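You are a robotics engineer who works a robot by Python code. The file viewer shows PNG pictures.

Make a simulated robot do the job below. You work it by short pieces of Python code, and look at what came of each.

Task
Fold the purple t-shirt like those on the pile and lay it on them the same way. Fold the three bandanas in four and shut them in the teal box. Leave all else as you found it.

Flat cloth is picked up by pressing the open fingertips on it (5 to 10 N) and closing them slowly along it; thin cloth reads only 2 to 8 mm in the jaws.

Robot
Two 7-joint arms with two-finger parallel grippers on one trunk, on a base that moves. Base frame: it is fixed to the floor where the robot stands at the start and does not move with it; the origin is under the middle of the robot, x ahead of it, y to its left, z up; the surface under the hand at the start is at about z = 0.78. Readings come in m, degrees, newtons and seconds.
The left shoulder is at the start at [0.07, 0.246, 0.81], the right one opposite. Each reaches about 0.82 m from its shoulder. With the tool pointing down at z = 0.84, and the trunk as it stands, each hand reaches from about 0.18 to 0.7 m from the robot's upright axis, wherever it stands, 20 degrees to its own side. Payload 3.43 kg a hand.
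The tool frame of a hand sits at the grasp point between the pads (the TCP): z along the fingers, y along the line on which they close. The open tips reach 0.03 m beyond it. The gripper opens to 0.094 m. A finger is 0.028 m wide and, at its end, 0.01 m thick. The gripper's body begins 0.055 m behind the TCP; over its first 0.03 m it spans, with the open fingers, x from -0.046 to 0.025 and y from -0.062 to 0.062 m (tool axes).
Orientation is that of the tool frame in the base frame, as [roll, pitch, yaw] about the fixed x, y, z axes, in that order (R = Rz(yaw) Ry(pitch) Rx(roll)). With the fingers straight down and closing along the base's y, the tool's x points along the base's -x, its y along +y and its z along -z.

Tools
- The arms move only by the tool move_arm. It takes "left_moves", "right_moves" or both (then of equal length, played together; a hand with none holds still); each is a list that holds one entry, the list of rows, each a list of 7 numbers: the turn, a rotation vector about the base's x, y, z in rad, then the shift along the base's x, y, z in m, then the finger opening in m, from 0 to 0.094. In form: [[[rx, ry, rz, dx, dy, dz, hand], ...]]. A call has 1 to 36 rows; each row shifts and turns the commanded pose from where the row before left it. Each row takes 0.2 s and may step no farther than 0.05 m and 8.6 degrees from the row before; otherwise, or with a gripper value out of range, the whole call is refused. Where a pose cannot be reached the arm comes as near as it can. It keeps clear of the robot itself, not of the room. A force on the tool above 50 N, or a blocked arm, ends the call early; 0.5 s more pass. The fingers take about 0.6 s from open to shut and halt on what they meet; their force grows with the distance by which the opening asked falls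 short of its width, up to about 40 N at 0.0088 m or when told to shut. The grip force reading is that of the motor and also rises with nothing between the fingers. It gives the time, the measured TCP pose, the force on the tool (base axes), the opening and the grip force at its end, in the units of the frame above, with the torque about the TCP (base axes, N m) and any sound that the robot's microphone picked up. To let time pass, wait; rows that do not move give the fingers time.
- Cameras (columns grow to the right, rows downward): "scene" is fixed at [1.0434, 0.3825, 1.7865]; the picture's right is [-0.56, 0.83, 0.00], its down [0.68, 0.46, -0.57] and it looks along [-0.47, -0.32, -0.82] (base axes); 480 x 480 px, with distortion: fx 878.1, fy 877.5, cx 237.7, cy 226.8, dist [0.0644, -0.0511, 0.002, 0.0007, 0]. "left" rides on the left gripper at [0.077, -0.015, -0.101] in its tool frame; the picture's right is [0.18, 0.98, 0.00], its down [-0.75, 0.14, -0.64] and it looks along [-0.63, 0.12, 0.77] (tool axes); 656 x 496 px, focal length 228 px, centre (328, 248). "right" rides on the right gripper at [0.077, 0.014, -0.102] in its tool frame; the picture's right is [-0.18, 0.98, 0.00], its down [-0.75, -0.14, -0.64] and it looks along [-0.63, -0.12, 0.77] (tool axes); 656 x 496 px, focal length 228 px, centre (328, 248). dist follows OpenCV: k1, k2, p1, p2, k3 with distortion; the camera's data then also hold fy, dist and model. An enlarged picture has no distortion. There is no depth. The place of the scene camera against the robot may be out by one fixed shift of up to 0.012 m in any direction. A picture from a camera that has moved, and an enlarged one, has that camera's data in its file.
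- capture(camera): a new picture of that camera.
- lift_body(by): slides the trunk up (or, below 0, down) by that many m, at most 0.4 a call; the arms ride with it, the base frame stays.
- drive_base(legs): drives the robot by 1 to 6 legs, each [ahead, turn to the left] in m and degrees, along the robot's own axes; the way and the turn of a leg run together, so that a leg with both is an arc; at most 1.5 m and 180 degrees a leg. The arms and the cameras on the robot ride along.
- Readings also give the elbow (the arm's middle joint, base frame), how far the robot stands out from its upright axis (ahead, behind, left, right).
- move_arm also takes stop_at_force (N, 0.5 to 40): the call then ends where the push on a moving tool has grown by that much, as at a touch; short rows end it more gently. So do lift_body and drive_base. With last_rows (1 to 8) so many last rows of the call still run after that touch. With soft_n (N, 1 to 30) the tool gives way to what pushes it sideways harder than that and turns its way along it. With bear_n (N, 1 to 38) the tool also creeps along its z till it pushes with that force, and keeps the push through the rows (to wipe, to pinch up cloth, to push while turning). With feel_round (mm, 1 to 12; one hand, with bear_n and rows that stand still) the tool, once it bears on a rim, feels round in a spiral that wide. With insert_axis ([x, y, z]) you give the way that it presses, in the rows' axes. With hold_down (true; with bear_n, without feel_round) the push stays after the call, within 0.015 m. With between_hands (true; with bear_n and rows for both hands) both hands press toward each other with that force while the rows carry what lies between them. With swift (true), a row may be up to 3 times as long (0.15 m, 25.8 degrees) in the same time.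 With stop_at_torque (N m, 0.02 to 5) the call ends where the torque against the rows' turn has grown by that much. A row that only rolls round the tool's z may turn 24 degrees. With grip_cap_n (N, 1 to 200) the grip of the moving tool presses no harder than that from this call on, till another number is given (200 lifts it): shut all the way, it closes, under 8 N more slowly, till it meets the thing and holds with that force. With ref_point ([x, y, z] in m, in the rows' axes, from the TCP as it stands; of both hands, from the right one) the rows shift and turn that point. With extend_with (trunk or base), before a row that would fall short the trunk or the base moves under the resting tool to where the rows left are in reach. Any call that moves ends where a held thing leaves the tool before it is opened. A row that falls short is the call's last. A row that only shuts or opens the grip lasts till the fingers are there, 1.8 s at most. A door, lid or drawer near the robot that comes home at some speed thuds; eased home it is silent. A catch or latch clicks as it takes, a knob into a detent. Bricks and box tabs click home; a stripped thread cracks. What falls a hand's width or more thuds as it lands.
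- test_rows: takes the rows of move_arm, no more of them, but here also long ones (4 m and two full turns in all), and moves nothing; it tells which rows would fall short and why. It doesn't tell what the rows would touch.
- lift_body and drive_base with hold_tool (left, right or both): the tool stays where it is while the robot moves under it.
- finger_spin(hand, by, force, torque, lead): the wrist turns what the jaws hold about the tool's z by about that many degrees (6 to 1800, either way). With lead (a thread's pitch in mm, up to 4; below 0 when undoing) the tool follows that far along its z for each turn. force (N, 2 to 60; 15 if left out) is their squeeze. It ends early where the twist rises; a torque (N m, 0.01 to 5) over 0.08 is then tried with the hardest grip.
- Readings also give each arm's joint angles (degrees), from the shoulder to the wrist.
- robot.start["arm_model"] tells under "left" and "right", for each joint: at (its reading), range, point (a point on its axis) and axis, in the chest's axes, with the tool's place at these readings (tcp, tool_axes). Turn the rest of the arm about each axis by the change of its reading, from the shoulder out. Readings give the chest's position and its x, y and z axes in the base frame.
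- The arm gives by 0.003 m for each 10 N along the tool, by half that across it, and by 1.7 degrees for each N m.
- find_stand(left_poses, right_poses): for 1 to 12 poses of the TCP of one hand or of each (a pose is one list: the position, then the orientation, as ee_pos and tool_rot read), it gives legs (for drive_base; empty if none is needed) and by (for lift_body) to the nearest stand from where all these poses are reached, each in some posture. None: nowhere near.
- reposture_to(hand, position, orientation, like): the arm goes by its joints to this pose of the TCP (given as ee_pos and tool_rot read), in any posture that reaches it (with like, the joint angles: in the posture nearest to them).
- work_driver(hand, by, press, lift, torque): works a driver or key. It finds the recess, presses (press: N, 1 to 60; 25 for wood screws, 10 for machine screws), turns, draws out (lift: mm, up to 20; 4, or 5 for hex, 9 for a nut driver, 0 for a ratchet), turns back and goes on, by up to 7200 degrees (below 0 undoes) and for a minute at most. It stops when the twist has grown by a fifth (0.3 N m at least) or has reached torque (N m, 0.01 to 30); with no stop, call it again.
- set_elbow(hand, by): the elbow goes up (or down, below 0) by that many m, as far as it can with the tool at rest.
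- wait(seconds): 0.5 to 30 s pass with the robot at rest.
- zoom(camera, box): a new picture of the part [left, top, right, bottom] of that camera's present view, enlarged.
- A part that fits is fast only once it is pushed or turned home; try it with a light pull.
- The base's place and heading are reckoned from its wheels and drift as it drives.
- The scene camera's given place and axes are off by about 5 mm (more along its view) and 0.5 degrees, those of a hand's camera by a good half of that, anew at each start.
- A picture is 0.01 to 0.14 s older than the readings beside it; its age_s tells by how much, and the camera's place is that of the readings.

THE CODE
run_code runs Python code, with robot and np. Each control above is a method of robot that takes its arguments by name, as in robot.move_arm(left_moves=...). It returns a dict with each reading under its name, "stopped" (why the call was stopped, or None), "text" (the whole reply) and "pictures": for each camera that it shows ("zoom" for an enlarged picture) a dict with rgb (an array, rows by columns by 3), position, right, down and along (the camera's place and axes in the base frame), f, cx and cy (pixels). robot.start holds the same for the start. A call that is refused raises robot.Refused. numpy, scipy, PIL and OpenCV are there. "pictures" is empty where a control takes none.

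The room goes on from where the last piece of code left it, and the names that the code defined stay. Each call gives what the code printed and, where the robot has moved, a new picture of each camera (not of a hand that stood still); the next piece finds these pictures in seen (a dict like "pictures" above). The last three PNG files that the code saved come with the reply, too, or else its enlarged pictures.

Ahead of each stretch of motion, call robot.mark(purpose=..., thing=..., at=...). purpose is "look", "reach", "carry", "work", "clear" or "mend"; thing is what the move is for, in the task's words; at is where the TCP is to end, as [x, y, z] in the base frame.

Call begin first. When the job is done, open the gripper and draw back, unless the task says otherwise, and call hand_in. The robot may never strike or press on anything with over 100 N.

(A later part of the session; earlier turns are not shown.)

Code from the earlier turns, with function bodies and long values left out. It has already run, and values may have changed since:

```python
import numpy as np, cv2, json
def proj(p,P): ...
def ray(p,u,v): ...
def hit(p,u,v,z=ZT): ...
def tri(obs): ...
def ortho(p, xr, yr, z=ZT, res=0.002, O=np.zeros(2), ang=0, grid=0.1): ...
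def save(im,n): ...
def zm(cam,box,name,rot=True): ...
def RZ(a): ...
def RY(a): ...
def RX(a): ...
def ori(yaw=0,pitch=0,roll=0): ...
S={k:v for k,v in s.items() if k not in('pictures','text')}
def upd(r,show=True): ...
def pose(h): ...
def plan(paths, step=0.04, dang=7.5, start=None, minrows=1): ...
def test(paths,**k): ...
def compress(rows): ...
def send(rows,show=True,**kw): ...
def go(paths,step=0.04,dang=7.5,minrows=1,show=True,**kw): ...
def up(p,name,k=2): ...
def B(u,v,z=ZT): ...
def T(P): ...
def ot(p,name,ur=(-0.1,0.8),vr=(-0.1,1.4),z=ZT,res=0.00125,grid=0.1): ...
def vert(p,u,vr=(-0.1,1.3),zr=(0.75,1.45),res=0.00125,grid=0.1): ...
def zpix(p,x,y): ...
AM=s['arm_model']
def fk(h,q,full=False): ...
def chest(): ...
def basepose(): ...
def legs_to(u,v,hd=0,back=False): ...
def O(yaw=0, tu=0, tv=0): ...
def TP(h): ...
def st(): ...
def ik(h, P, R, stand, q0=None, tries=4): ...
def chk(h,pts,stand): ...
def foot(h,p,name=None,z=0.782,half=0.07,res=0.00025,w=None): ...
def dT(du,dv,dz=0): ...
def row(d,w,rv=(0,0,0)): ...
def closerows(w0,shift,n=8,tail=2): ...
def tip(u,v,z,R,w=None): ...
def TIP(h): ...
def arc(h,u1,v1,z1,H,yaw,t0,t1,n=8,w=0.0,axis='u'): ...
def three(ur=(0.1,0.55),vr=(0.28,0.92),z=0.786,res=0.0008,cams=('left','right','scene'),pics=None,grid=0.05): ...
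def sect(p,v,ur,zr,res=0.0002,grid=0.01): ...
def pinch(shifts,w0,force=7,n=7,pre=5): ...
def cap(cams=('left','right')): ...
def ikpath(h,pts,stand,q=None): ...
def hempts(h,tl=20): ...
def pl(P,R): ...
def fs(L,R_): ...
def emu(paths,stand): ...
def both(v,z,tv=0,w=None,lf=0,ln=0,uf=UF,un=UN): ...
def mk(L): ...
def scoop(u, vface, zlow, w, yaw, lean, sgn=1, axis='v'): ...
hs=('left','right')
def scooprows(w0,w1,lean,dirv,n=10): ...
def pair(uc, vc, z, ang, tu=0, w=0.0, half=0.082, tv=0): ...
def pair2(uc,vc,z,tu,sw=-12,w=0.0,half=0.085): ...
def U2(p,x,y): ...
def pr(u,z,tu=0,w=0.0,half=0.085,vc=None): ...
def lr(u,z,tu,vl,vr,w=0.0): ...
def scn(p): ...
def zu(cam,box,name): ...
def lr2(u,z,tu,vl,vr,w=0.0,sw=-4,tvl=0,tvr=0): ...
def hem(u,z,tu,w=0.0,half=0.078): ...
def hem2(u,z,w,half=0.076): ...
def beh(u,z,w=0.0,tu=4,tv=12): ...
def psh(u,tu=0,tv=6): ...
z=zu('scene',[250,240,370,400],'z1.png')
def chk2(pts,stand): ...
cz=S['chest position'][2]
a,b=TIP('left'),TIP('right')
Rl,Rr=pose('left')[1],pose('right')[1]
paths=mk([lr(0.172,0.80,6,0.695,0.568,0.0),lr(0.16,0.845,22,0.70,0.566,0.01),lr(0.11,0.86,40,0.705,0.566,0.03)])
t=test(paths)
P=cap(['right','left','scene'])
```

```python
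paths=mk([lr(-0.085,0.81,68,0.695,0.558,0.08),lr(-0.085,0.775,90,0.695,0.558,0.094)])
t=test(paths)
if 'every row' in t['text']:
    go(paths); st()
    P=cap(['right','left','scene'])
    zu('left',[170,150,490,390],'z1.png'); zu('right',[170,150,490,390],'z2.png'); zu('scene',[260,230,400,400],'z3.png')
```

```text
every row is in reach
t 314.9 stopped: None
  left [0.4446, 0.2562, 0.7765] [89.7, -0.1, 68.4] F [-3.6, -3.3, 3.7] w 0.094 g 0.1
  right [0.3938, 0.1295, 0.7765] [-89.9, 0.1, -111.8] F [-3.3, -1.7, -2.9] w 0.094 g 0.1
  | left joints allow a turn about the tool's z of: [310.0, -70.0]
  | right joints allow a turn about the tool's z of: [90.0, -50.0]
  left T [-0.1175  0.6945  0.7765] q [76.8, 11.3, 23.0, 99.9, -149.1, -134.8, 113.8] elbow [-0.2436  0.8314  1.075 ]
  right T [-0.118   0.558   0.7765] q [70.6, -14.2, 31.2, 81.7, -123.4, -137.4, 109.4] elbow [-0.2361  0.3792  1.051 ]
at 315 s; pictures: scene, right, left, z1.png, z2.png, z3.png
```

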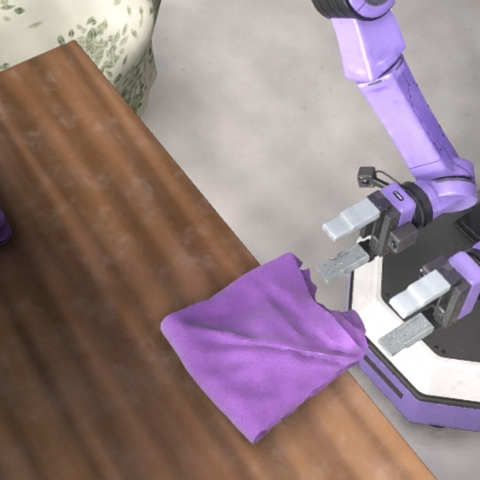

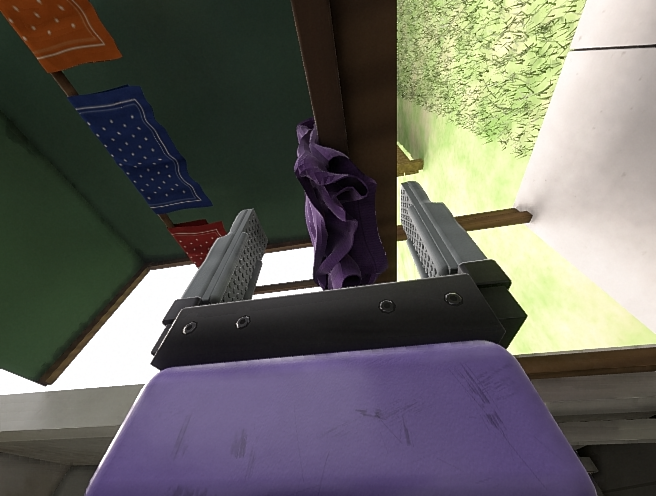

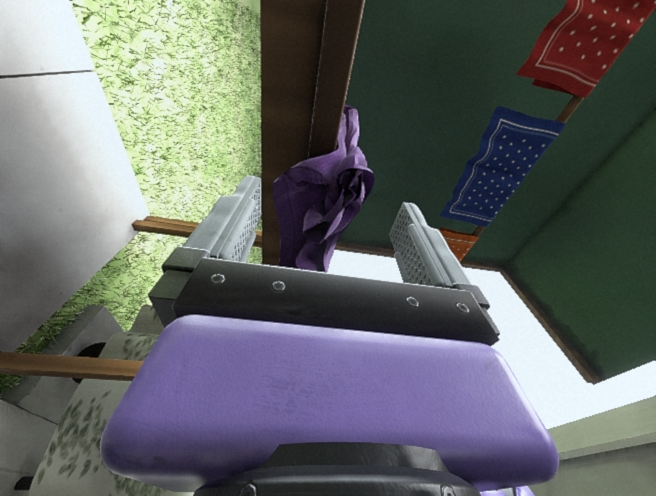

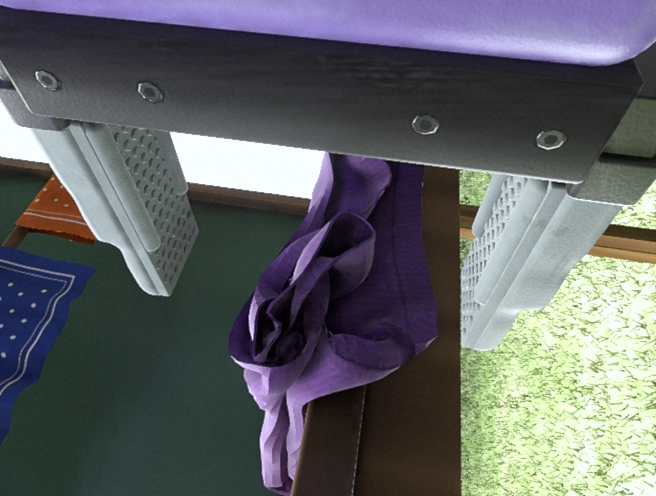

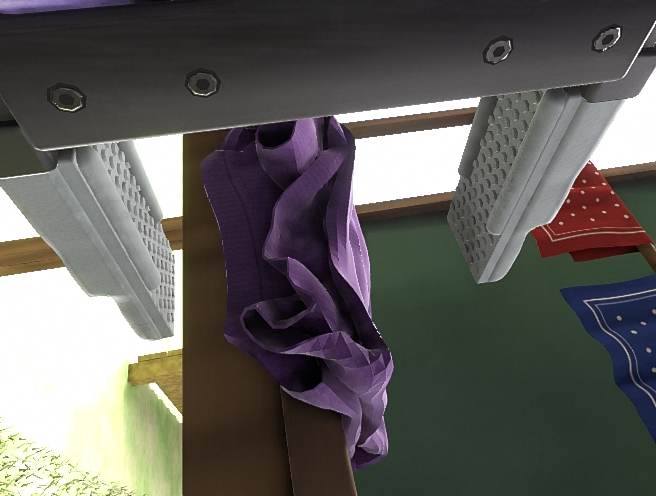

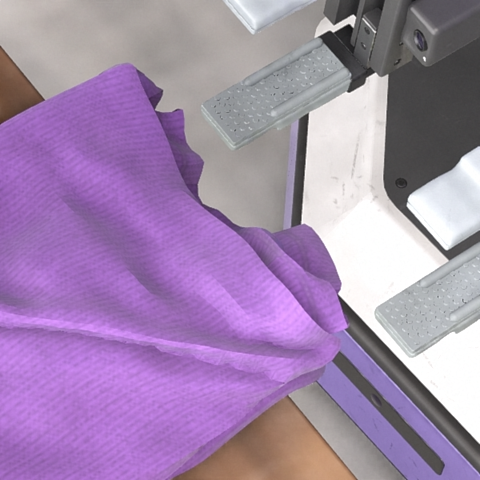

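```python
zl=zu('left',[170,150,490,390],'z1.png'); zr=zu('right',[170,150,490,390],'z2.png')
def rp(p,x,y):
    H,W=p['rgb'].shape[:2]; return (p,W-1-x,H-1-y)
X,e=tri([rp(zl,437,338),rp(zr,201,165)]);print('left neck',T(X),e)
def at_u(p,x,y,u):
    _,a,b=rp(p,x,y); o=T(p['position']); d=T(p['position']+ray(p,a,b))-o; return o+d*(u-o[0])/d[0]
for nm,p,x,y in [('L edge top',zl,308,402),('L edge bot',zl,362,388),('R edge bot',zr,282,392),('R edge top',zr,343,425)]:
    print(nm,at_u(p,x,y,0.0))
for nm,p,x,y in [('R neck',zr,224,340),('R shoulder corner',zr,290,390),('R hem top',zr,390,352),('L hem top',zl,230,352),('L shoulder',zl,330,337)]:
    print(nm,[at_u(p,x,y,u) for u in (-0.02,-0.03,-0.04,-0.05)])
```

```text
left neck [-0.0264  0.6807  0.7295] [0.0016226312337985873, 0.0016226312337986378]
L edge top [0.         0.70898721 0.78261901]
L edge bot [0.         0.69851998 0.75965592]
R edge bot [0.         0.55446723 0.75663695]
R edge top [0.         0.53554677 0.78110174]
R neck [array([-0.02      ,  0.57512852,  0.73452657]), array([-0.03      ,  0.57047408,  0.73586323]), array([-0.04      ,  0.56581963,  0.7371999 ]), array([-0.05      ,  0.56116519,  0.73853657])]
R shoulder corner [array([-0.02      ,  0.548076  ,  0.76045619]), array([-0.03      ,  0.54477215,  0.76049831]), array([-0.04      ,  0.54146831,  0.76054044]), array([-0.05      ,  0.53816447,  0.76058257])]
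R hem top [array([-0.02      ,  0.55612317,  0.8059954 ]), array([-0.03      ,  0.55241757,  0.80376398]), array([-0.04      ,  0.54871197,  0.80153256]), array([-0.05      ,  0.54500637,  0.79930113])]
L hem top [array([-0.02      ,  0.70042158,  0.81843108]), array([-0.03      ,  0.70402655,  0.81561133]), array([-0.04      ,  0.70763152,  0.81279158]), array([-0.05      ,  0.71123649,  0.80997182])]
L shoulder [array([-0.02      ,  0.68583343,  0.77679076]), array([-0.03      ,  0.69017518,  0.77607405]), array([-0.04      ,  0.69451692,  0.77535735]), array([-0.05      ,  0.69885867,  0.77464064])]
at 315 s; pictures: z1.png, z2.png
```

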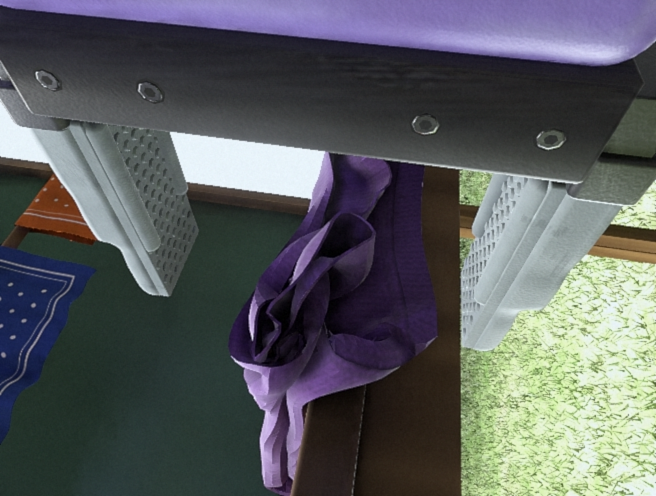

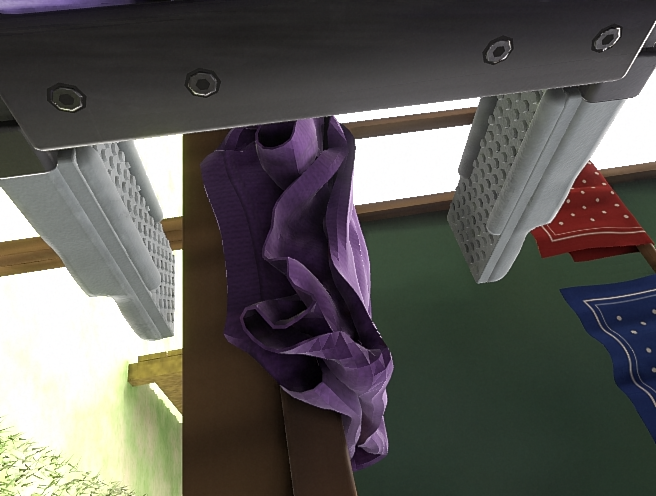

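```python
def overlay_fingers(p,name,hands=hs,extra=()):
    im=p['rgb'].copy()
    for h in hands:
        Pp,R=pose(h);w=S[h+'_width']
        for sg in(1,-1):
            q=np.array([Pp+R.apply([x,sg*w/2,z]) for x,z in[(-.012,0.03),(.012,0.03),(.014,-0.03),(-.014,-0.03)]])
            cv2.polylines(im,[np.round(proj(p,q)).astype(np.int32)],True,(0,255,0),1)
    for L in extra:
        cv2.polylines(im,[np.round(proj(p,np.array(L))).astype(np.int32)],False,(255,255,0),1)
    save(im,name)
z=robot.zoom(camera='scene',box=[270,200,450,380])['pictures']['zoom']
overlay_fingers(scn(z),'z3.png',extra=[[B(0,v,0.78) for v in np.linspace(0.45,0.8,8)]])
```

```text
at 315 s; pictures: z3.png
```

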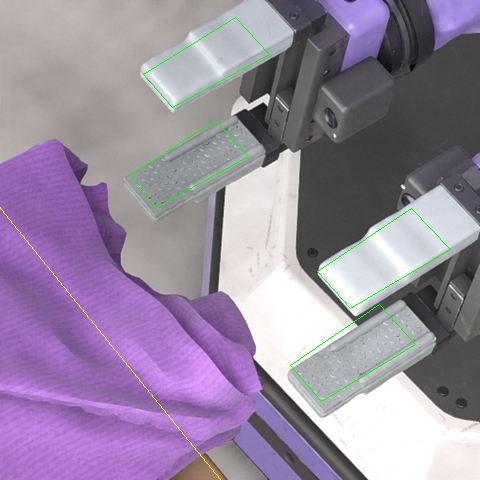

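```python
def eg(u,zl,w,tu=90,vl=0.699,vr=0.549):
    # u, zl: tip of the lower pad
    out=[]
    for v,yaw in((vl,-90),(vr,90)):
        R=O(yaw,tu); t=np.radians(tu); up_=np.array([np.cos(t),np.sin(t)])*w/2
        out.append(tip(u+up_[0],v,zl+up_[1],R,w))
    return tuple(out)
paths=mk([eg(-0.06,0.726,0.094,92),eg(-0.008,0.727,0.094,94)])
t=test(paths,step=0.02)
if 'every row' in t['text']:
    go(paths,step=0.02); print(TIP('left'),TIP('right'))
    P=cap(['right','left','scene'])
    zl=zu('left',[170,200,490,440],'z1.png'); zr=zu('right',[170,200,490,440],'z2.png'); zu('scene',[260,230,400,400],'z3.png')
```

```text
every row is in reach
t 317.2 stopped: None
  left [0.5175, 0.2326, 0.7723] [86.2, 0.2, 68.2] F [-4.1, -3.1, 3.2] w 0.094 g 0.1
  right [0.4632, 0.0918, 0.7714] [-85.9, -0.1, -111.5] F [-3.3, -1.9, -2.1] w 0.094 g 0.0
  | left joints allow a turn about the tool's z of: [300.0, -70.0]
  | right joints allow a turn about the tool's z of: [80.0, -50.0]
[-0.0111  0.6994  0.7743] [-0.0096  0.5487  0.7735]
at 317 s; pictures: scene, right, left, z1.png, z2.png, z3.png
```

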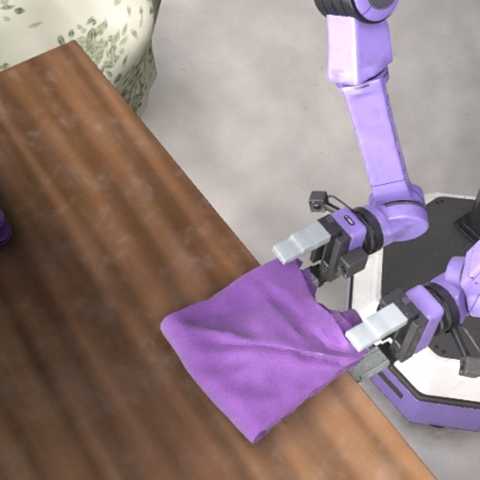

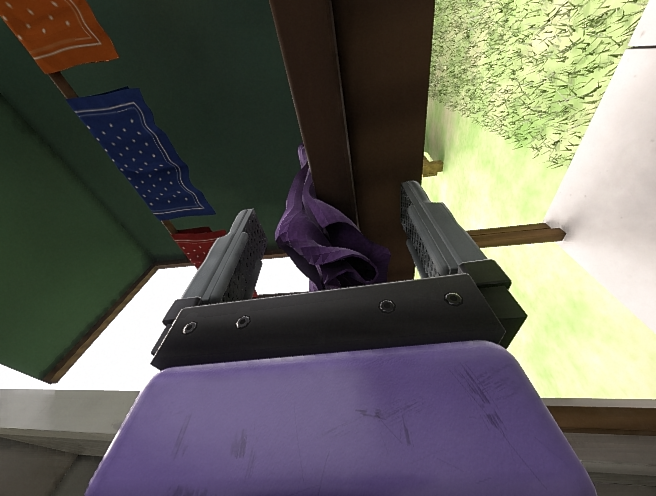

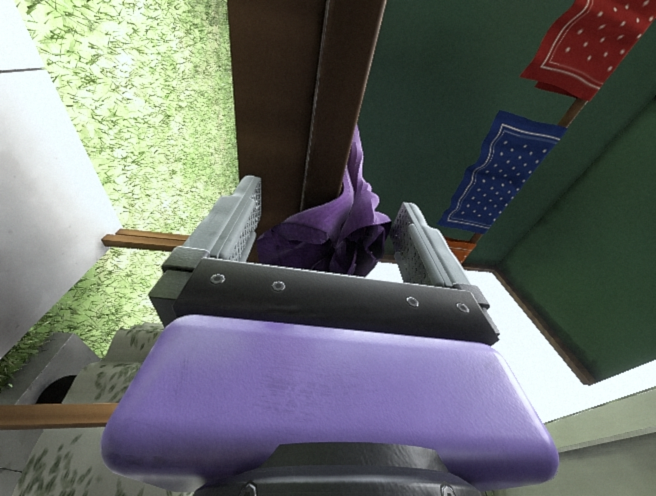

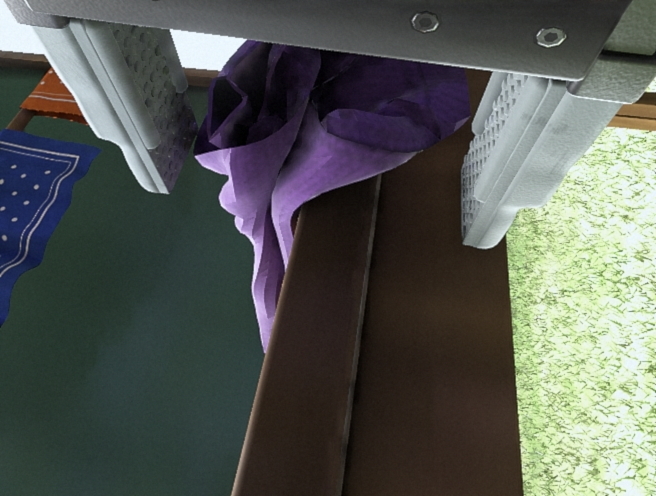

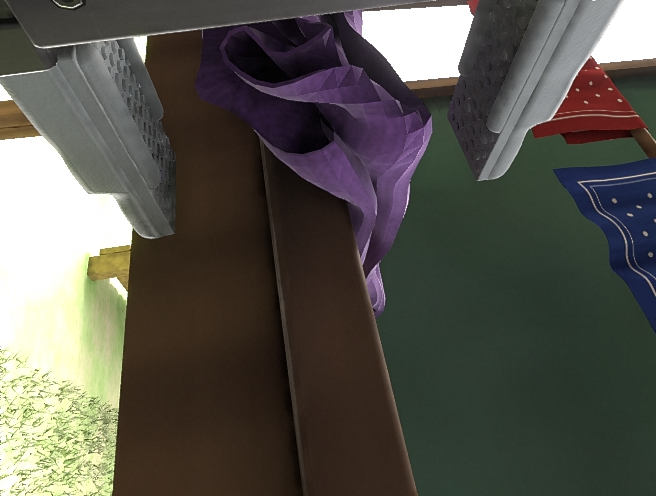

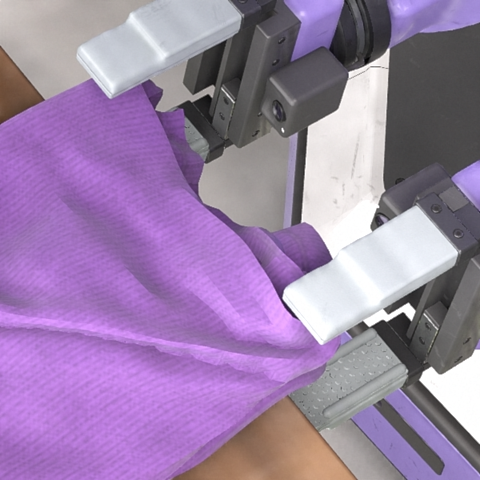

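```python
paths=mk([eg(-0.011,0.736,0.092,96,0.697,0.550),eg(-0.019,0.748,0.085,97,0.696,0.551),eg(-0.026,0.763,0.075,95,0.696,0.551),eg(-0.025,0.778,0.064,92,0.696,0.551),eg(-0.007,0.783,0.058,90,0.696,0.551)])
t=test(paths,step=0.01)
if 'every row' in t['text']:
    go(paths,step=0.01); print(TIP('left'),TIP('right'))
    P=cap(['right','left','scene'])
    zl=zu('left',[200,200,460,400],'z1.png'); zr=zu('right',[200,200,460,400],'z2.png'); zu('scene',[260,230,400,400],'z3.png')
```

```text
every row is in reach
t 319.2 stopped: None
  left [0.5195, 0.228, 0.8121] [90.0, -0.1, 68.2] F [-4.4, -2.8, 3.3] w 0.0578 g 0.0
  right [0.4657, 0.0939, 0.813] [-89.9, -0.1, -111.7] F [-3.8, -1.2, -3.1] w 0.0578 g 0.0
  | left joints allow a turn about the tool's z of: [300.0, -70.0]
  | right joints allow a turn about the tool's z of: [90.0, -270.0]
[-0.0075  0.6959  0.8121] [-0.008   0.5514  0.8131]
at 319 s; pictures: scene, right, left, z1.png, z2.png, z3.png
```

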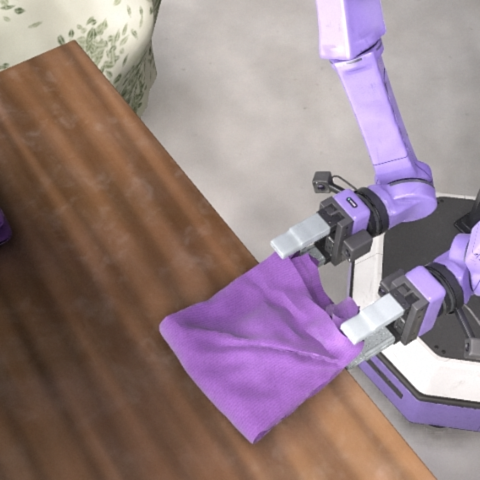

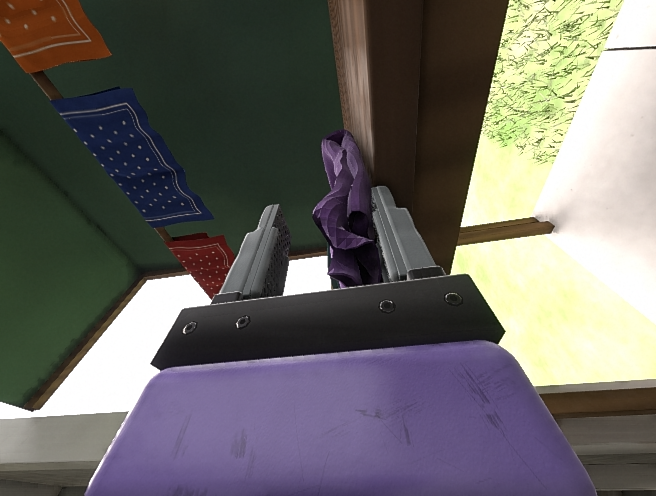

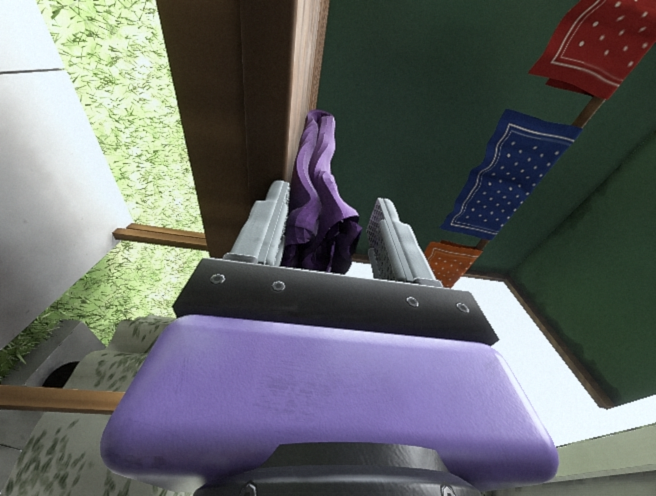

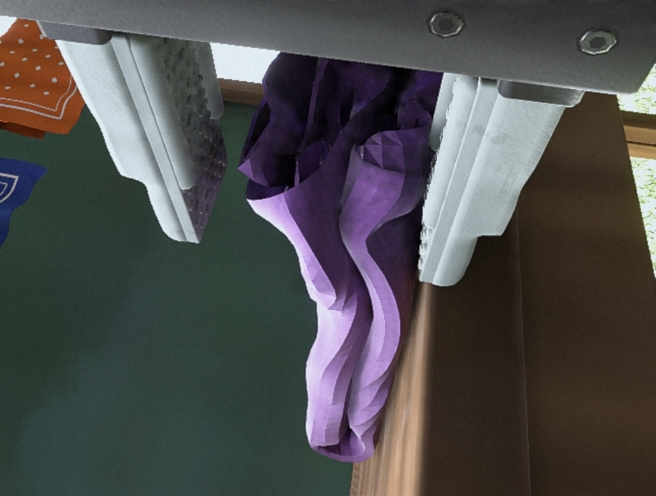

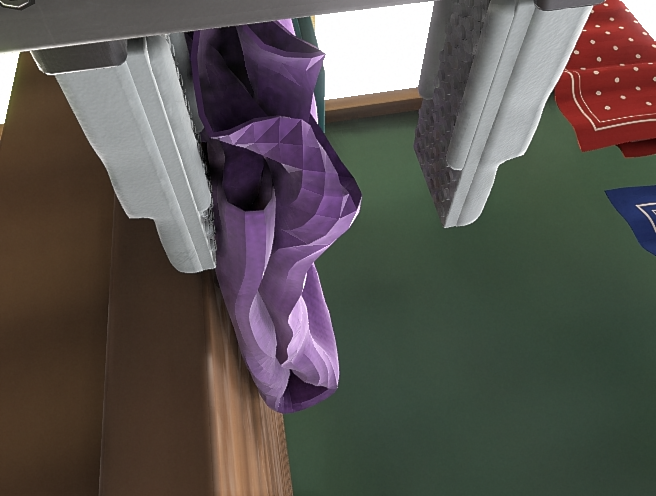

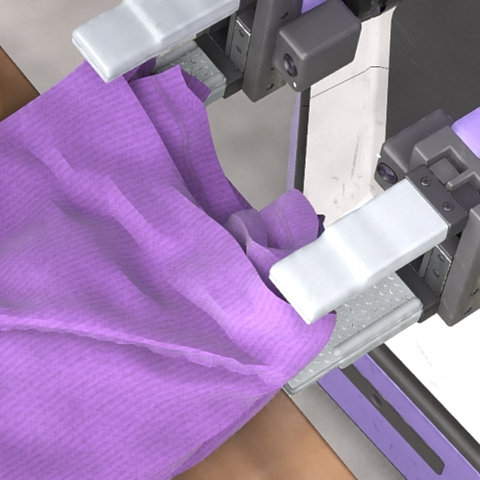

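```python
z=robot.zoom(camera='scene',box=[310,285,390,365])['pictures']['zoom']; overlay_fingers(scn(z),'z3.png')
zu('left',[300,215,410,297],'z1.png'); zu('right',[240,195,350,277],'z2.png');pass
```

```text
at 319 s; pictures: z3.png, z1.png, z2.png
```

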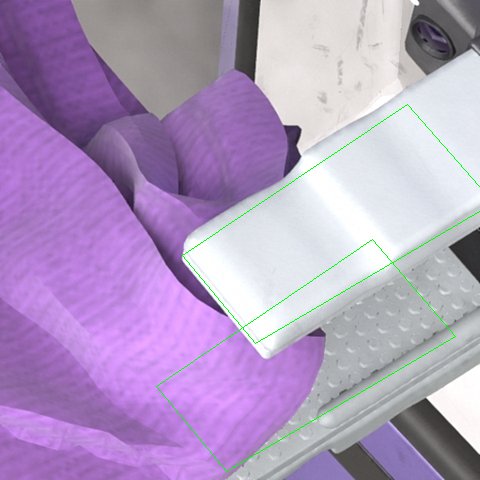

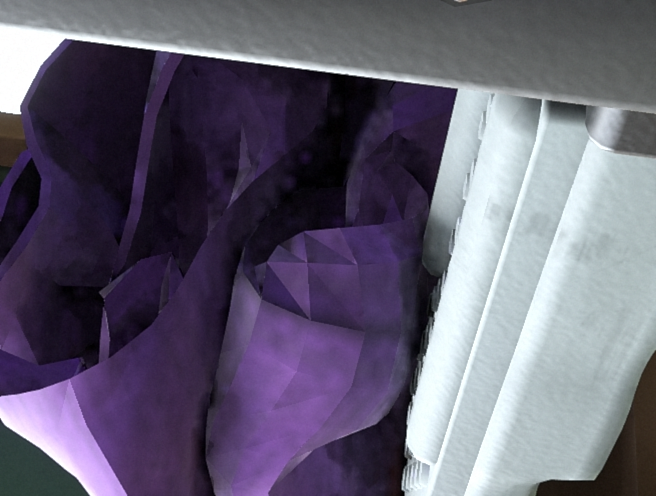

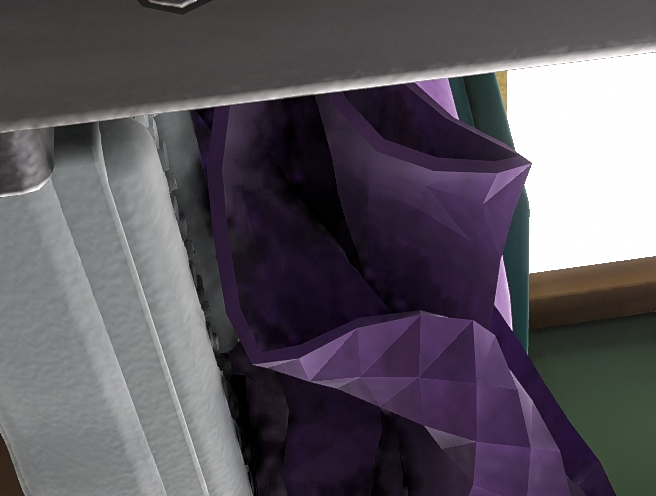

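```python
n=6
rows={h:[row(dT(0.002/n,0,-0.023/n),0.058-0.046*(i+1)/n) for i in range(n)]+[row([0,0,0],0.0)]*3 for h in hs}
r=send(rows)
robot.mark(purpose='carry',thing='purple t-shirt: onto the pile',at=list(map(float,B(0.46,0.205,0.85))))
def hang(u,z,tu,vc=0.6235,half=0.0725,w=0.0): return lr(u,z,tu,vc+half,vc-half,w)
paths=mk([hang(-0.002,0.82,82),hang(0.02,0.87,65),hang(0.05,0.91,50)])
t=test(paths,step=0.025)
if 'every row' in t['text']:
    go(paths,step=0.025)
    P=cap(['right','left','scene'])
    zl=zu('left',[200,200,520,440],'z1.png'); zr=zu('right',[140,200,460,440],'z2.png'); zu('scene',[140,220,380,460],'z3.png')
```

```text
t 321.8 stopped: None
  left [0.5211, 0.2272, 0.7888] [89.8, 0.0, 68.3] F [-4.3, -3.1, 3.4] w 0.0097 g 40.4
  right [0.4675, 0.0923, 0.7893] [-89.8, -0.2, -111.7] F [-3.0, -1.7, -2.2] w 0.0081 g 26.7
  | left joints allow a turn about the tool's z of: [300.0, -70.0]
  | right joints allow a turn about the tool's z of: [90.0, -270.0]
every row is in reach
t 323.9 stopped: None
  left [0.5804, 0.204, 0.9293] [130.1, -0.3, 68.3] F [-2.2, -1.8, 1.5] w 0.0095 g 40.0
  right [0.5265, 0.07, 0.9293] [-130.3, 0.0, -111.7] F [-1.8, -1.3, -3.5] w 0.0081 g 26.2
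  | left joints allow a turn about the tool's z of: [30.0, -200.0]
  | right joints allow a turn about the tool's z of: [180.0, -200.0]
at 324 s; pictures: scene, right, left, z1.png, z2.png, z3.png
```

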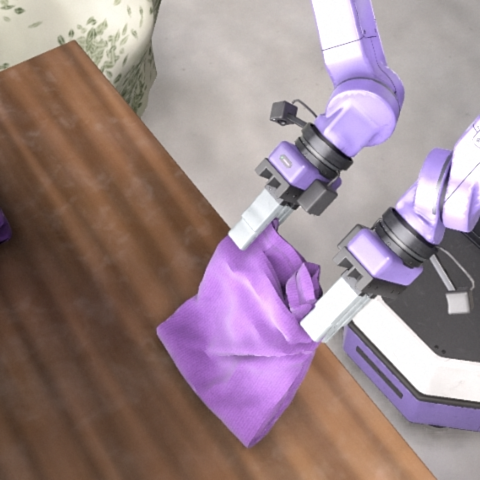

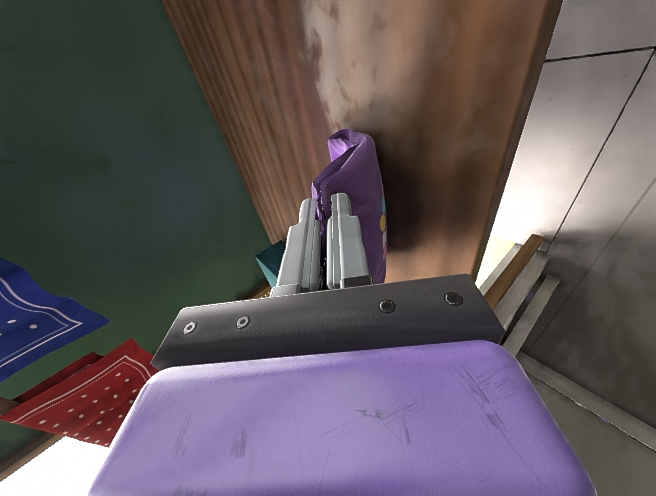

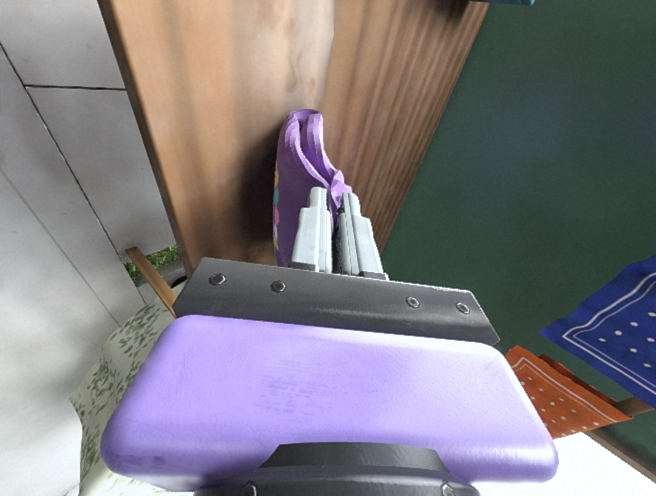

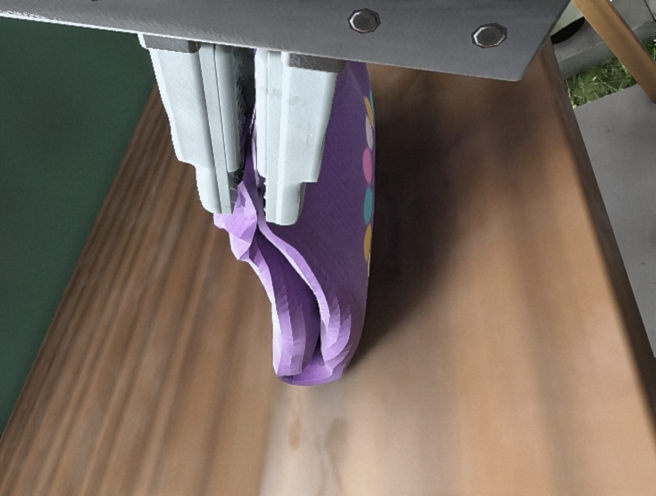

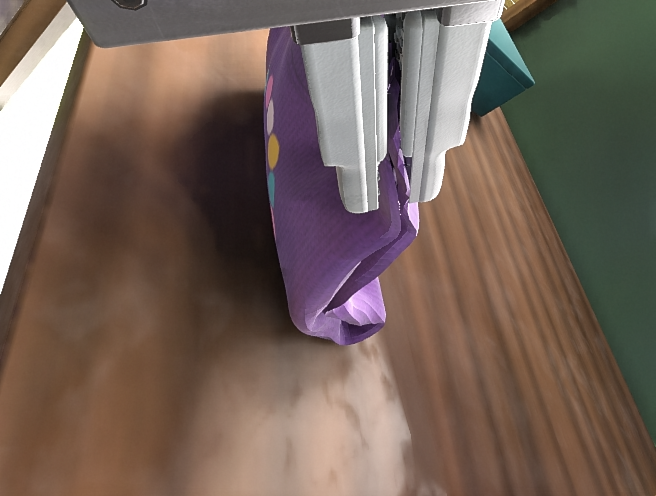

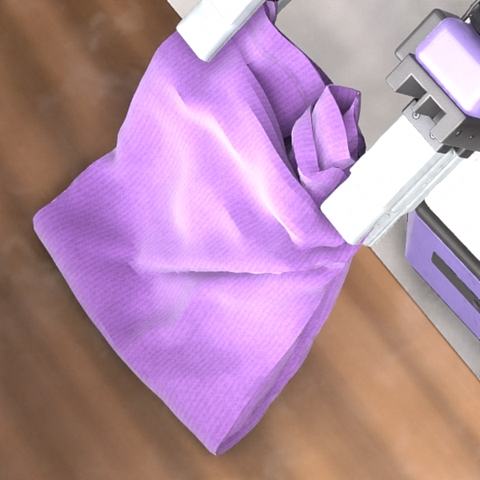

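```python
from scipy.optimize import least_squares
def sim_legs(legs,start=None,n=20):
    u,v,h=start or basepose(); out=[(u,v,h)]
    for d,a in legs:
        for i in range(n):
            hm=np.radians(h+a/n/2); u+=d/n*np.cos(hm); v+=d/n*np.sin(hm); h+=a/n; out.append((u,v,h))
    return np.array(out)
def s_legs(u,v,hd,back=False,ratio=0.5):
    u0,v0,h0=basepose(); D=np.hypot(u-u0,v-v0)*(-1 if back else 1)
    def f(x):
        e=sim_legs([[x[0]*ratio,x[1]],[x[0]*(1-ratio),hd-h0-x[1]]])[-1]; return [e[0]-u,e[1]-v]
    x=least_squares(f,[D,0.0],x_scale=[0.1,10]).x
    return [[float(x[0]*ratio),float(x[1])],[float(x[0]*(1-ratio)),float(hd-h0-x[1])]]
cz=S['chest position'][2]
stP=(-0.125,0.34,-8,cz)
legs=s_legs(*stP[:3],ratio=0.3);print(legs)
VP=0.205
lay=[hang(0.25,1.03,14,VP),hang(0.275,0.985,16,VP),hang(0.33,0.935,18,VP),hang(0.385,0.885,12,VP),hang(0.415,0.855,-2,VP),hang(0.43,0.84,-15,VP)]
e=emu(mk(lay),stP)
pre=mk([hang(0.07,0.975,35),hang(0.03,1.03,24)])
paths={h:pre[h]+e[h] for h in hs}
test(paths)
tr=sim_legs(legs)
rel=np.array([0.25+0.125,VP-0.34]); a=np.radians(8); rel=np.array([[np.cos(a),-np.sin(a)],[np.sin(a),np.cos(a)]])@rel
for u,v,h in tr[::5]:
    a=np.radians(h); print(np.round([u,v,h],3),np.round([u+rel[0]*np.cos(a)-rel[1]*np.sin(a),v+rel[0]*np.sin(a)+rel[1]*np.cos(a)],3))
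print({k:S[k] for k in S if 'stand' in k or 'out' in k})
```

```text
[[0.14572372963737176, -43.147598367182944], [0.3400220358205341, 31.878913053614646]]
every row is in reach
[-0.567  0.521  3.269] [-0.173  0.462]
[-0.531  0.52  -7.518] [-0.154  0.388]
[ -0.495   0.511 -18.305] [-0.15   0.312]
[ -0.462   0.497 -29.092] [-0.16   0.236]
[ -0.432   0.476 -39.879] [-0.185  0.164]
[ -0.363   0.426 -31.909] [-0.075  0.151]
[ -0.288   0.387 -23.939] [0.036 0.154]
[ -0.208   0.358 -15.97 ] [0.145 0.172]
[-0.125  0.34  -8.   ] [0.25  0.205]
{'stands out': [0.64, 0.27, 0.31, 0.32], "left joints allow a turn about the tool's z of": [30.0, -200.0], "right joints allow a turn about the tool's z of": [180.0, -200.0]}
at 324 s; pictures: scene
```

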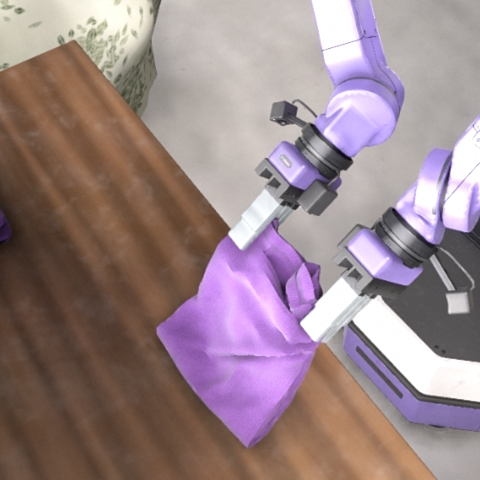

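```python
pre=mk([hang(0.085,0.965,36),hang(0.07,1.02,26),hang(-0.03,1.035,18,0.56)])
paths={h:pre[h]+e[h][:1] for h in hs}
t=test(paths,step=0.03)
if 'every row' in t['text']:
    r=go(paths,step=0.03); st()
    if min(S['left_width'],S['right_width'])>0.006:
        r=robot.drive_base(legs=legs); upd(r,True); print(basepose(),TIP('left'),TIP('right'))
    P=cap(['right','left','scene'])
    save(np.ascontiguousarray(P['left']['rgb'][::-1,::-1]),'l.png'); save(np.ascontiguousarray(P['right']['rgb'][::-1,::-1]),'r.png')
```

```text
every row is in reach
t 329.1 stopped: None
  left [0.3135, 0.1328, 1.0591] [166.0, -0.1, 79.4] F [-0.9, -0.2, 0.1] w 0.0092 g 38.7
  right [0.2873, -0.0093, 1.0592] [-165.9, 0.0, -100.7] F [-1.2, -0.2, -1.6] w 0.0078 g 25.8
  | left joints allow a turn about the tool's z of: [250.0, -180.0]
  | right joints allow a turn about the tool's z of: [200.0, -220.0]
  left T [-0.1938  0.5314  1.0591] q [150.4, 6.8, 56.8, 117.3, -34.0, -64.5, 18.0] elbow [-0.3559  0.789   1.41  ]
  right T [-0.1657  0.3897  1.0592] q [138.8, 52.6, 57.1, 134.1, -52.6, -84.8, 0.7] elbow [-0.3306  0.0727  1.302 ]
t 334.2 stopped: None
  left [0.6384, -0.2867, 1.0595] [165.8, 0.0, 67.7] F [-1.2, -0.9, -0.1] w 0.0092 g 38.4
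  right [0.5839, -0.4204, 1.059] [-166.0, 0.0, -112.8] F [-1.1, 0.3, -0.9] w 0.0078 g 25.8
(np.float64(-0.1024), np.float64(0.3312), np.float64(-8.631314686431704)) [0.2704 0.2614 1.0304] [0.269  0.117  1.0299]
at 336 s; pictures: scene, right, left, l.png, r.png
```

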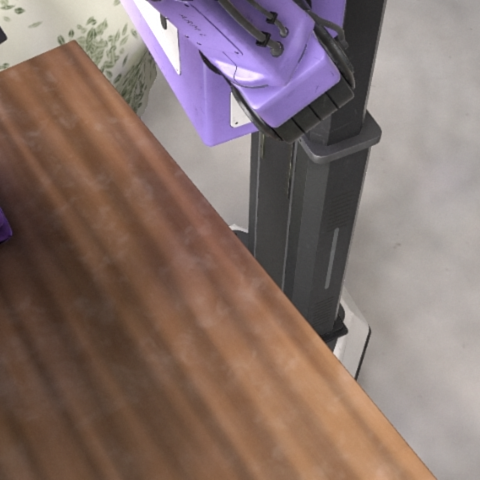

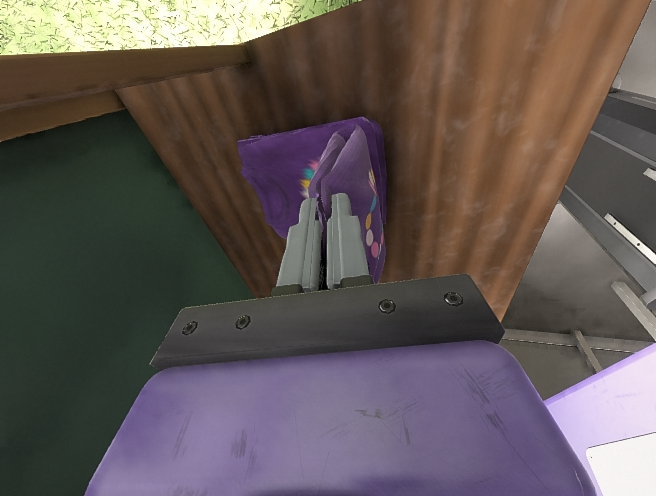

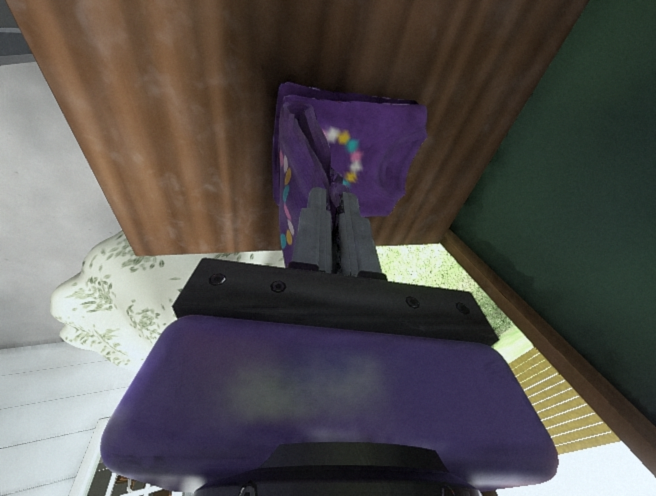

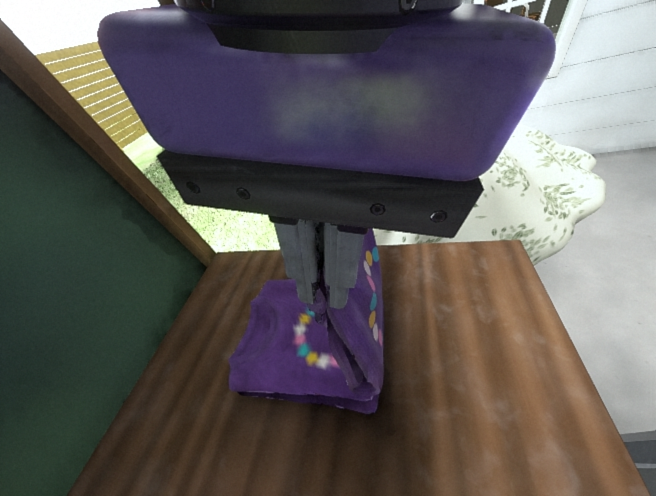

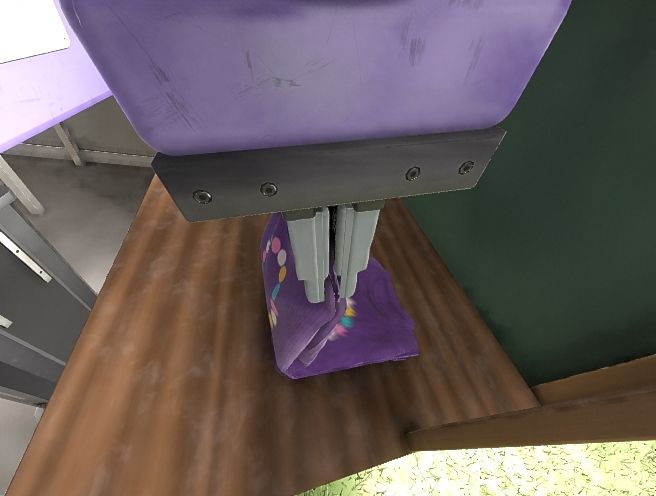

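```python
zl=zu('left',[200,250,440,430],'z1.png'); zr=zu('right',[230,220,470,400],'z2.png')
save(np.hstack([ot(zl,None,(0.2,0.55),(0.05,0.36),0.812,0.0006,0.05),ot(zr,None,(0.2,0.55),(0.05,0.36),0.812,0.0006,0.05)]),'o1.png')
```

```text
at 336 s; pictures: z1.png, z2.png, o1.png
```

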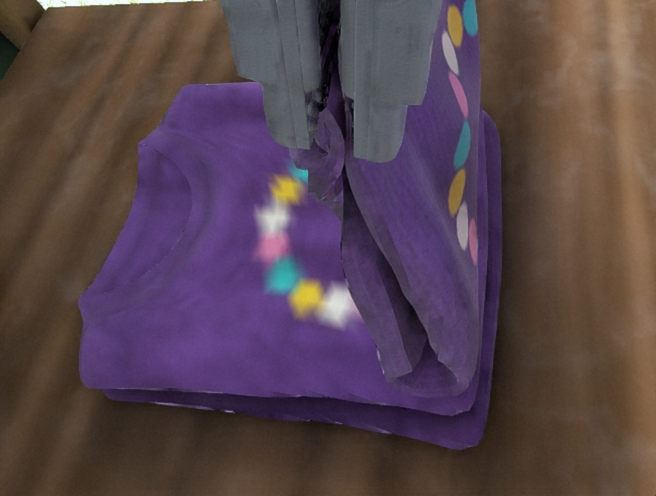

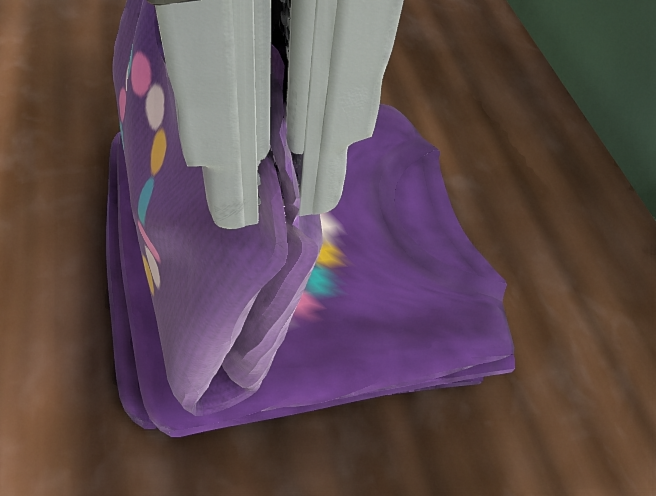

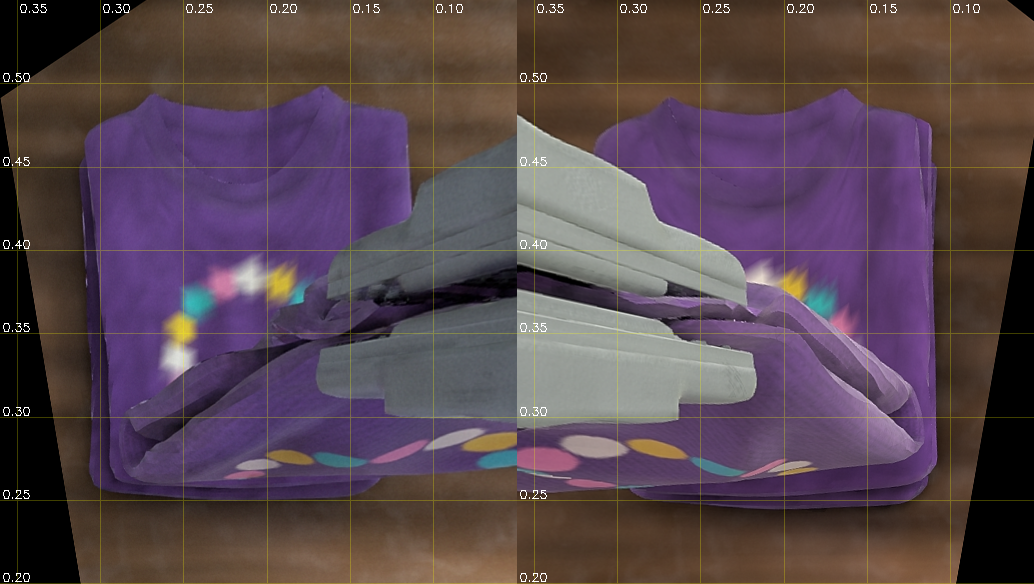

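```python
VP=0.208
def lay1(u,z,tu,w=0.0,sw=1.5):
    vc=VP+(u-0.38)*0.026; return lr2(u,z,tu,vc+0.0725,vc-0.0725,w,sw)
paths=mk([lay1(0.262,1.005,14),lay1(0.29,0.975,16),lay1(0.345,0.93,18),lay1(0.395,0.882,10)])
t=test(paths,step=0.02)
if 'every row' in t['text']:
    r=go(paths,step=0.02); st()
    P=cap(['right','left'])
    zl=zu('left',[200,200,656,496],'z1.png'); zr=zu('right',[0,180,470,496],'z2.png')
    save(np.hstack([ot(P['left'],None,(0.2,0.55),(0.05,0.36),0.818,0.0006,0.05),ot(P['right'],None,(0.2,0.55),(0.05,0.36),0.818,0.0006,0.05)]),'o1.png')
```

```text
every row is in reach
t 339.2 stopped: None
  left [0.7603, -0.3138, 0.9121] [169.7, -0.1, 69.8] F [-1.1, 0.0, 0.4] w 0.0092 g 38.1
  right [0.7099, -0.4502, 0.9121] [-169.7, -0.1, -110.3] F [-1.4, -0.1, -0.8] w 0.0078 g 25.8
  | left joints allow a turn about the tool's z of: [200.0, -110.0]
  | right joints allow a turn about the tool's z of: [250.0, -160.0]
  left T [0.3863 0.2813 0.9121] q [125.0, 2.3, 40.4, 98.0, -48.9, -52.2, 6.0] elbow [0.2474 0.5164 1.313 ]
  right T [0.3898 0.136  0.9121] q [110.5, 31.6, 55.2, 102.4, -67.7, -68.1, -14.3] elbow [ 0.1535 -0.0922  1.24  ]
at 339 s; pictures: scene, right, left, z1.png, z2.png, o1.png
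```

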